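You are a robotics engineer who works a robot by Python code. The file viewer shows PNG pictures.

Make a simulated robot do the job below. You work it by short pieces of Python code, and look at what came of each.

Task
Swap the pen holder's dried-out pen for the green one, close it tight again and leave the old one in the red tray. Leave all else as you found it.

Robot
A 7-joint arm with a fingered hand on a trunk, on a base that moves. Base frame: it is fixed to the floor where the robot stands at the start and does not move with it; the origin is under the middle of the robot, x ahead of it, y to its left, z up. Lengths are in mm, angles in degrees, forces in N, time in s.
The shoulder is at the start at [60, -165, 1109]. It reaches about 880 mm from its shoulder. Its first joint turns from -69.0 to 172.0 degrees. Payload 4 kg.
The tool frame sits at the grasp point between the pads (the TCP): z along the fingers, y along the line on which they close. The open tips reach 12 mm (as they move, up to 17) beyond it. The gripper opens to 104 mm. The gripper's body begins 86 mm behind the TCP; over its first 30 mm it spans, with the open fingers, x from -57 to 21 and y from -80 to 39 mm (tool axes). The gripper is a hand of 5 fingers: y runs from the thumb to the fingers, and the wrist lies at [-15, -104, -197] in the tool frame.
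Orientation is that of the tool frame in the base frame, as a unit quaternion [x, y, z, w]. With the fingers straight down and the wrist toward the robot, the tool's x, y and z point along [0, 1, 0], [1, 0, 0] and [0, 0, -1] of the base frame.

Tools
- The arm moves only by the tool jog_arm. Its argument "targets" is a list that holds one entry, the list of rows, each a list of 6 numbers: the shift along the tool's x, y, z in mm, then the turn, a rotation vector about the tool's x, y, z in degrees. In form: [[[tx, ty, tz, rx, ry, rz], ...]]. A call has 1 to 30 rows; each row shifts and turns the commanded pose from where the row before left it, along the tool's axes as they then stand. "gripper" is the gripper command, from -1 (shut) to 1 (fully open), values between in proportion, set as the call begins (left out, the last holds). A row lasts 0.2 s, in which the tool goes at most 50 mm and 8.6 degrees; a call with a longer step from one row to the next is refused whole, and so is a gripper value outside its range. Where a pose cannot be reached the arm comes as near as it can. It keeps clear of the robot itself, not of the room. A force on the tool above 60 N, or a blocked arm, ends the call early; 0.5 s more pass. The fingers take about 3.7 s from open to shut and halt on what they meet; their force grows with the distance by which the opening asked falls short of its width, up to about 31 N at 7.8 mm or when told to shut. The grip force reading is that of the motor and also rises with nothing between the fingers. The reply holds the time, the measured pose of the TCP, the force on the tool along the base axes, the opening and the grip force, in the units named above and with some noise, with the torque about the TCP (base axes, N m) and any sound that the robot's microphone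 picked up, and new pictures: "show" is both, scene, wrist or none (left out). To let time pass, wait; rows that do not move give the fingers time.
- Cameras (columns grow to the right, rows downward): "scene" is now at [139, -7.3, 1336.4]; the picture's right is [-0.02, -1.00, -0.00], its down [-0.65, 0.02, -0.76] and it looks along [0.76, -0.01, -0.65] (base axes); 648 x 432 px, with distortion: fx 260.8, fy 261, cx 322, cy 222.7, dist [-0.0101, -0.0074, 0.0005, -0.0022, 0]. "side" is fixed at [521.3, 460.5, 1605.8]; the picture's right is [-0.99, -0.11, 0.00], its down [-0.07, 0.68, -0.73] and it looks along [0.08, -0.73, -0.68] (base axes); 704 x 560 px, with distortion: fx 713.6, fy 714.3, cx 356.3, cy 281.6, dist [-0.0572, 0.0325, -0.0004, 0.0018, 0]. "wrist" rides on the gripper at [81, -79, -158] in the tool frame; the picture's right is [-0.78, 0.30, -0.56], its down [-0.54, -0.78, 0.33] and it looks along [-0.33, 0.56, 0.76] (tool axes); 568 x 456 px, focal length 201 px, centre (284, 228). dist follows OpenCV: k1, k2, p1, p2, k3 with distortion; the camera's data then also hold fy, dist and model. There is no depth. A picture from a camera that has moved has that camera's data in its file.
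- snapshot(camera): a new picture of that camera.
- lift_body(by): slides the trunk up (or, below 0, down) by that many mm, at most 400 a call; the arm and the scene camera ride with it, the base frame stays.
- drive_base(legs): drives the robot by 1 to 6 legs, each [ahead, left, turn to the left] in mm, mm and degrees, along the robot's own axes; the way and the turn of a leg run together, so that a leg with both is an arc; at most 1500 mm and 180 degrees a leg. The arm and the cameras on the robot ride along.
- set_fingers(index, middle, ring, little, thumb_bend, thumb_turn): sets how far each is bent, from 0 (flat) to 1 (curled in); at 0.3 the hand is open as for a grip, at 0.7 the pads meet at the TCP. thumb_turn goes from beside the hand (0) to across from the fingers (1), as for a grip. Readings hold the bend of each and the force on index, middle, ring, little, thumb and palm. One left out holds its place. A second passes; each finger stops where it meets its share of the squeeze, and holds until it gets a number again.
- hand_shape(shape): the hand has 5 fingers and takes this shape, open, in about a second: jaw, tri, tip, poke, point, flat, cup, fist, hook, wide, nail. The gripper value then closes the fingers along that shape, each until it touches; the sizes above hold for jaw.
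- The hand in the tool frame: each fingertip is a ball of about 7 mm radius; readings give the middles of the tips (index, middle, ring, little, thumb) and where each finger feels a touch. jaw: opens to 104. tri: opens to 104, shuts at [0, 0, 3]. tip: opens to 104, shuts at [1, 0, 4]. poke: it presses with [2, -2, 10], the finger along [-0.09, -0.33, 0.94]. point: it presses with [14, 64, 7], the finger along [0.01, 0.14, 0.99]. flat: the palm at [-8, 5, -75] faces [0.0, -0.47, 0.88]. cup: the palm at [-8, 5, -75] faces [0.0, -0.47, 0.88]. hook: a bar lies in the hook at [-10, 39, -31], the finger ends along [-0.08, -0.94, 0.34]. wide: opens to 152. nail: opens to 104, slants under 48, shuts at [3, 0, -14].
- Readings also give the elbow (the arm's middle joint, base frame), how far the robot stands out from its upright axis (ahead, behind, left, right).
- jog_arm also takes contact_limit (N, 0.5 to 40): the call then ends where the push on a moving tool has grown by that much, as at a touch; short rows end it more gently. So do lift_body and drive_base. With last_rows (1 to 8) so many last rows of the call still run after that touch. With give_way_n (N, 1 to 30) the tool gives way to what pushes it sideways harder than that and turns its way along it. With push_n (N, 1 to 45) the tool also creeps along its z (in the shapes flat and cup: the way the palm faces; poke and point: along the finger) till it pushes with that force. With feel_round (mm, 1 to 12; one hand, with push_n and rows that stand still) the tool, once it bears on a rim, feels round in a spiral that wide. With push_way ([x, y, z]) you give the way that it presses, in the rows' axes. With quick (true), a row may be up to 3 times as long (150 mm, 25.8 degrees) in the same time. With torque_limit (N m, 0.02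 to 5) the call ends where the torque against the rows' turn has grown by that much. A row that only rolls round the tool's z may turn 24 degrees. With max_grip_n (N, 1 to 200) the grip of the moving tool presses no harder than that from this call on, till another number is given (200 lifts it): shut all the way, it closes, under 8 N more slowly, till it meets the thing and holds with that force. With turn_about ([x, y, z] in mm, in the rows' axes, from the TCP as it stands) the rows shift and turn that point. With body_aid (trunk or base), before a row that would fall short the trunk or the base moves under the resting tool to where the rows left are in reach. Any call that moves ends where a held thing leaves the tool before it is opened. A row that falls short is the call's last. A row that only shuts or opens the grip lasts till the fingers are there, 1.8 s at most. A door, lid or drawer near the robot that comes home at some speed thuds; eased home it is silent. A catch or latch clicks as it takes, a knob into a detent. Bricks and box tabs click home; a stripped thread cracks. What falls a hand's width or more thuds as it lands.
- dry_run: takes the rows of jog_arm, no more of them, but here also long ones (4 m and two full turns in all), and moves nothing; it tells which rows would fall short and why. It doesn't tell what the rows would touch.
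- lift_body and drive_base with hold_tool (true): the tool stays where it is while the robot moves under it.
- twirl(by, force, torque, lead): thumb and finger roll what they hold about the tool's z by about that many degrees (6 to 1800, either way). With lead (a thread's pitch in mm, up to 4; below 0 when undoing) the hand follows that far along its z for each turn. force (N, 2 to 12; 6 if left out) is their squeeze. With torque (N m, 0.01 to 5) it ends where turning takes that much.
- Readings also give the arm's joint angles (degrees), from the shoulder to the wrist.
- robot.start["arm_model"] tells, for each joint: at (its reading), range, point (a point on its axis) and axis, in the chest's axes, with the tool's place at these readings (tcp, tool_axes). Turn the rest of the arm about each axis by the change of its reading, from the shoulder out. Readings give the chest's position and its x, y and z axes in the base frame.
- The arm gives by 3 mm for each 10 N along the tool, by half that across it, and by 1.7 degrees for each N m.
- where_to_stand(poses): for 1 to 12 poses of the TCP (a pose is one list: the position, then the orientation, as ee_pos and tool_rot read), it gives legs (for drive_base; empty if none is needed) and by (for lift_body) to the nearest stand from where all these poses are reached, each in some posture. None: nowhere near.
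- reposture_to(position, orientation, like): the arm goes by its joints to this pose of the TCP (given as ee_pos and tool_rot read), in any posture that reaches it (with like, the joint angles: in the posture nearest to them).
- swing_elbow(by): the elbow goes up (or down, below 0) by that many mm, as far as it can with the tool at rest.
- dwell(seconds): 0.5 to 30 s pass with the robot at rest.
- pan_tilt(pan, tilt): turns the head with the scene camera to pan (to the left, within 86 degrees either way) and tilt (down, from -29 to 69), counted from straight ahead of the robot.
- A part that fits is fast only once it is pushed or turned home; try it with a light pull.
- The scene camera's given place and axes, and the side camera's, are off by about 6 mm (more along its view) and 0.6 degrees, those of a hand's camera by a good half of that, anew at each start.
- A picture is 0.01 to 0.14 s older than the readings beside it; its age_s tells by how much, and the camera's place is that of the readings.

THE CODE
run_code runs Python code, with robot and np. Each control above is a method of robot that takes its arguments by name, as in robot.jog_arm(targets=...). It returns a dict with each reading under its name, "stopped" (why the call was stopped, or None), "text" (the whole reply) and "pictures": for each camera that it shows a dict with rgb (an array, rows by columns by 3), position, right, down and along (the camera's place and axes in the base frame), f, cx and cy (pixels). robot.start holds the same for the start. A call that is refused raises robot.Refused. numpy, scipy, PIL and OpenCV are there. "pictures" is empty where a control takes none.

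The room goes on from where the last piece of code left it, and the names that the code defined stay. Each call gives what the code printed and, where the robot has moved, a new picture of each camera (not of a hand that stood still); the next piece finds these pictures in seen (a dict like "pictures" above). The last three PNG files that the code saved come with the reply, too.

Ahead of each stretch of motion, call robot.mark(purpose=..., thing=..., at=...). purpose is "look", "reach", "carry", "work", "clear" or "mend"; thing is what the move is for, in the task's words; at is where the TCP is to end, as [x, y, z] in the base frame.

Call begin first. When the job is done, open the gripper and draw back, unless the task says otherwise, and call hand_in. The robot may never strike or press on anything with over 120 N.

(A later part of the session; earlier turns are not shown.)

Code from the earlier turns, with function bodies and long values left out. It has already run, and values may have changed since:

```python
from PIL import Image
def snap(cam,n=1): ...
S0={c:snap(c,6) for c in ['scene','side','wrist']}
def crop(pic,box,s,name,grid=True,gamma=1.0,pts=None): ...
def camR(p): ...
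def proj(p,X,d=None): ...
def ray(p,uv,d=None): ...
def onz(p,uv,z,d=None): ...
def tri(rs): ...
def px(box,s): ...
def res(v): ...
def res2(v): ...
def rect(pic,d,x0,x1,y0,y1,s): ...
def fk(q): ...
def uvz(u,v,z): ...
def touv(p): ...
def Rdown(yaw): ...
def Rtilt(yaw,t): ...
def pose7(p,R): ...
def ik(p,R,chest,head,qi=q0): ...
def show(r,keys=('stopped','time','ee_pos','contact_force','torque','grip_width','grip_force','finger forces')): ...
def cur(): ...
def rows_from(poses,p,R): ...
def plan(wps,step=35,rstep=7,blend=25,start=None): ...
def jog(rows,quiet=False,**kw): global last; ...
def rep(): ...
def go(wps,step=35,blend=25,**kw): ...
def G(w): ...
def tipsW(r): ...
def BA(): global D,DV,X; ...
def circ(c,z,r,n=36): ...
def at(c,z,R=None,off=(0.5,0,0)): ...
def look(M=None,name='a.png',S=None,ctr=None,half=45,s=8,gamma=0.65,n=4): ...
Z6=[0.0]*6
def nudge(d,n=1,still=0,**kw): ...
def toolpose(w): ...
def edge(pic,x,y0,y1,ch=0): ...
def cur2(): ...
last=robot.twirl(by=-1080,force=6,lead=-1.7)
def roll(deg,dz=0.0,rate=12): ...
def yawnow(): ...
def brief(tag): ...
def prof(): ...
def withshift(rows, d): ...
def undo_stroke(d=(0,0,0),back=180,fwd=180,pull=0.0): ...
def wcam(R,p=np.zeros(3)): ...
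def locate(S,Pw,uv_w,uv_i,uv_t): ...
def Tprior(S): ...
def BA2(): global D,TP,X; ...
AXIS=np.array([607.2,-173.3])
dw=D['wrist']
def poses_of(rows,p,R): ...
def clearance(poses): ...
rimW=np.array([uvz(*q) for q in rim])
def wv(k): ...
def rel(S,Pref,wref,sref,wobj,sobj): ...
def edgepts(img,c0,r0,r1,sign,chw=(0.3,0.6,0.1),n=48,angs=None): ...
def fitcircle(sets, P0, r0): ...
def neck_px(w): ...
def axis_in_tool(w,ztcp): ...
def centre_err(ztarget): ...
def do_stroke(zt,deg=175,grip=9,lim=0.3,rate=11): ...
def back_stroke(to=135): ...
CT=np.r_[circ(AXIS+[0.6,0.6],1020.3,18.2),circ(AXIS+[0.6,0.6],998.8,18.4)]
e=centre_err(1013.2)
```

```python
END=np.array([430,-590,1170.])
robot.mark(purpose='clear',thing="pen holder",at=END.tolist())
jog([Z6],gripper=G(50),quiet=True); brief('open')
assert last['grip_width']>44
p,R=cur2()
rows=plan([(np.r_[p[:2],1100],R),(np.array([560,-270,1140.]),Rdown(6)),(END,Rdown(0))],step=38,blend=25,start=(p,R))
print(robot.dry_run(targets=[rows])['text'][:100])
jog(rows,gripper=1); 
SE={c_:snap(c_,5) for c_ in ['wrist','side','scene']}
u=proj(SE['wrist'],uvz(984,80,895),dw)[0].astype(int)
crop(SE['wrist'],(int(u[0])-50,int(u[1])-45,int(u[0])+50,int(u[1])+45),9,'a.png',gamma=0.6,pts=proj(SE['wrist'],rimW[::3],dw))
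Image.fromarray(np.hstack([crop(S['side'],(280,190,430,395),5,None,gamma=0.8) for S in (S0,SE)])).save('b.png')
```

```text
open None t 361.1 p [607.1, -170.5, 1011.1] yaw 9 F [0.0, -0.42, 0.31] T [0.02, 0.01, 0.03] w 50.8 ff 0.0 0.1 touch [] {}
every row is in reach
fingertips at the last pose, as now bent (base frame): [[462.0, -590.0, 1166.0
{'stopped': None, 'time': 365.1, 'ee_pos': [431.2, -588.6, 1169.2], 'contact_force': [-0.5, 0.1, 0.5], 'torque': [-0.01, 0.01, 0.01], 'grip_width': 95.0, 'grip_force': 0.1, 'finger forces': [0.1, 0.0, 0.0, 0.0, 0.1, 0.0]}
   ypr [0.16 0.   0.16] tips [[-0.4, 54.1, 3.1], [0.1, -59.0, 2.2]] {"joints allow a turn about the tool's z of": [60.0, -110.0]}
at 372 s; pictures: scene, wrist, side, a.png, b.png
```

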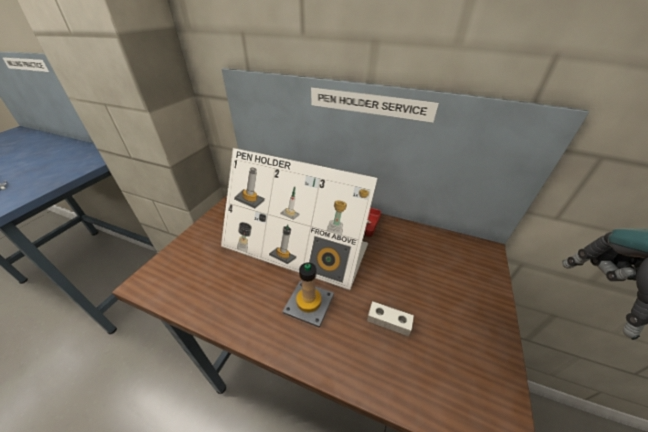

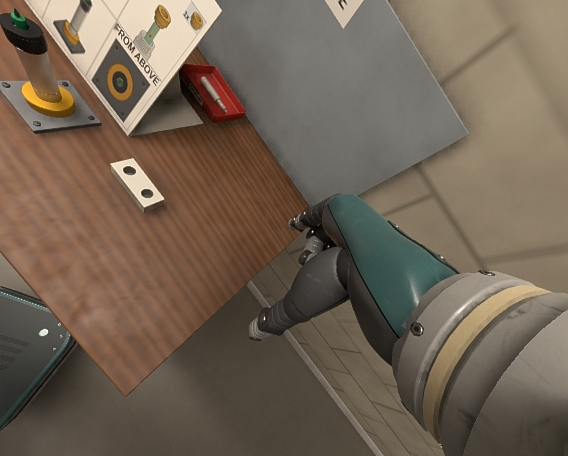

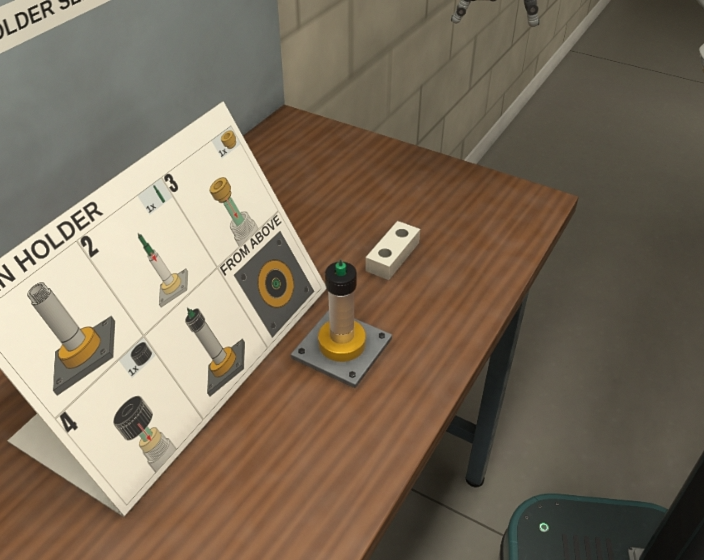

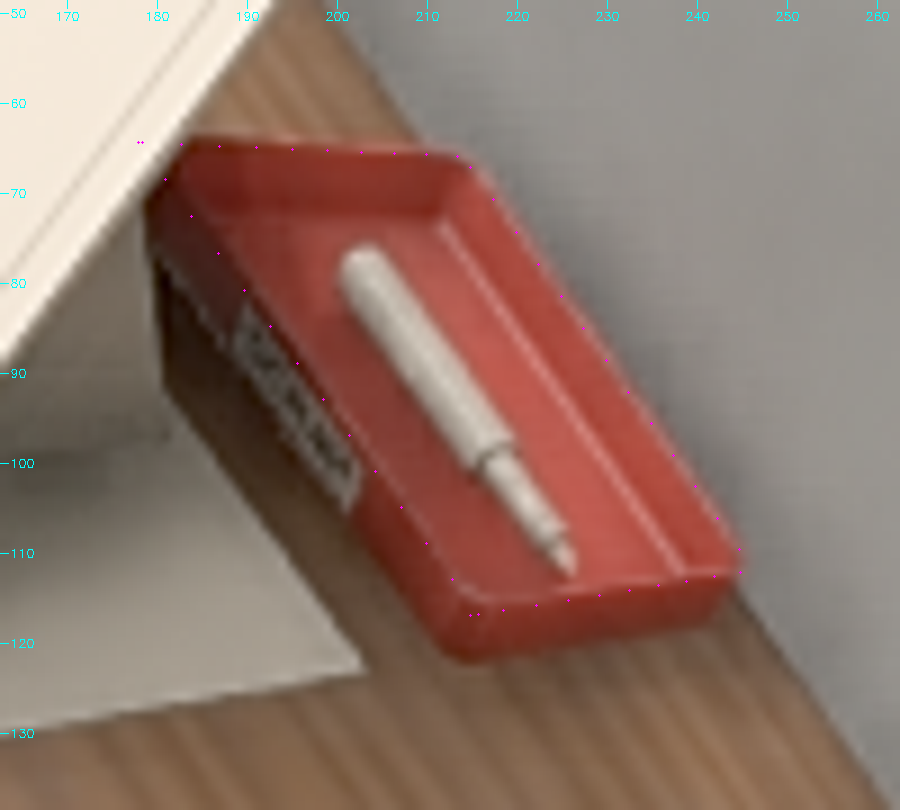

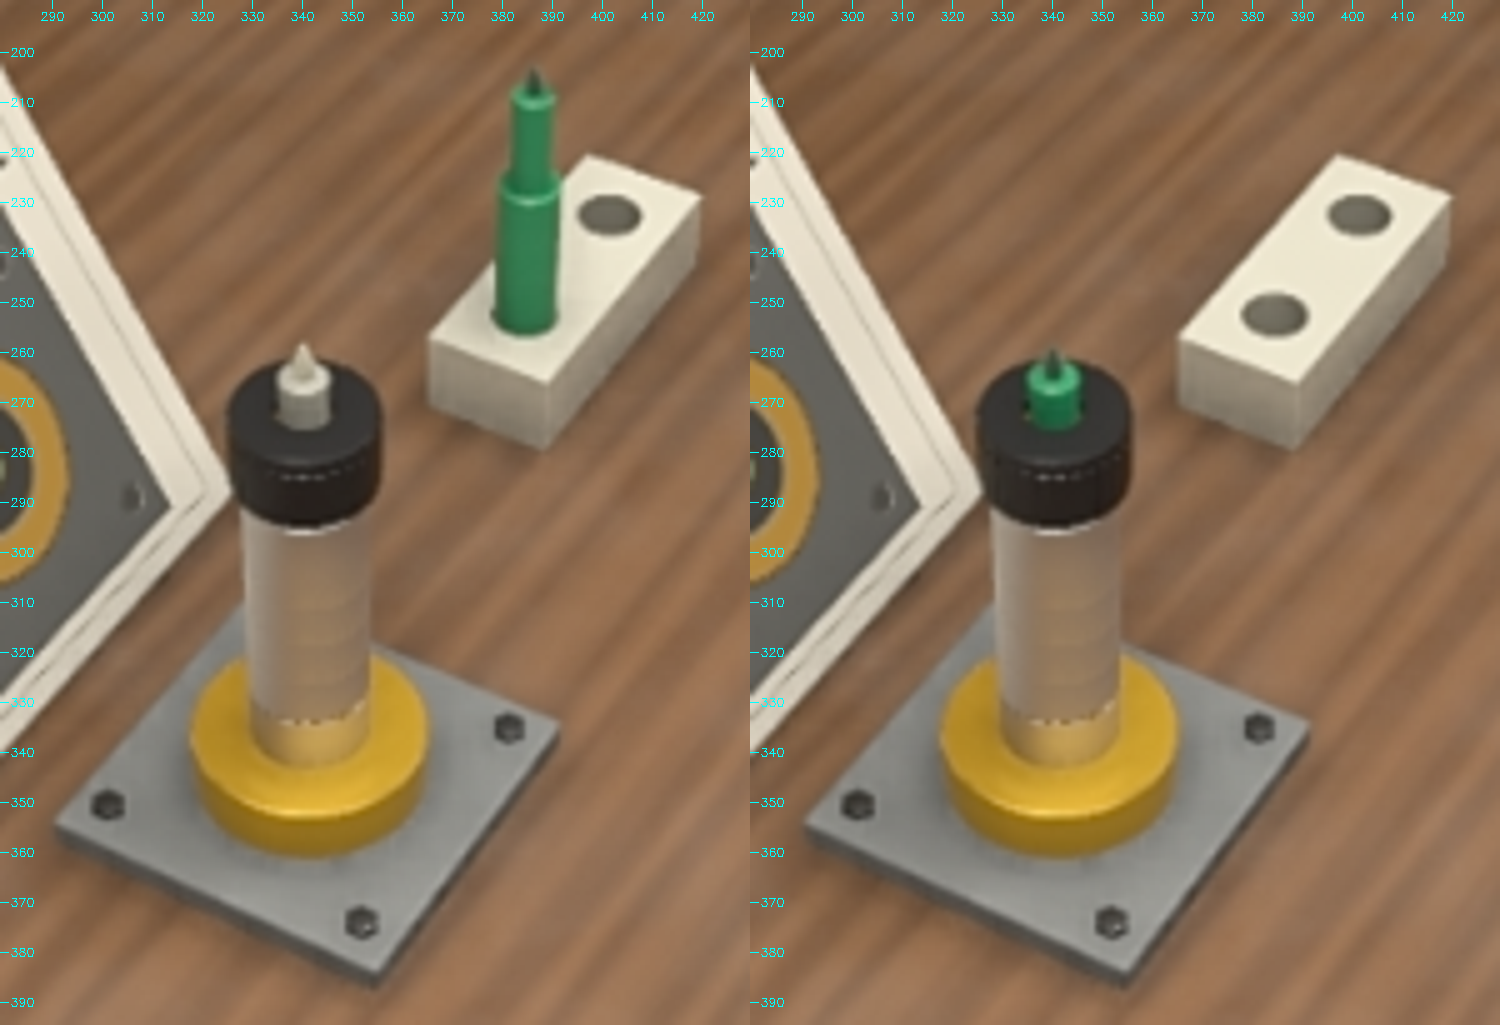

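Request:
hand_in()

```text
Handed in.
```

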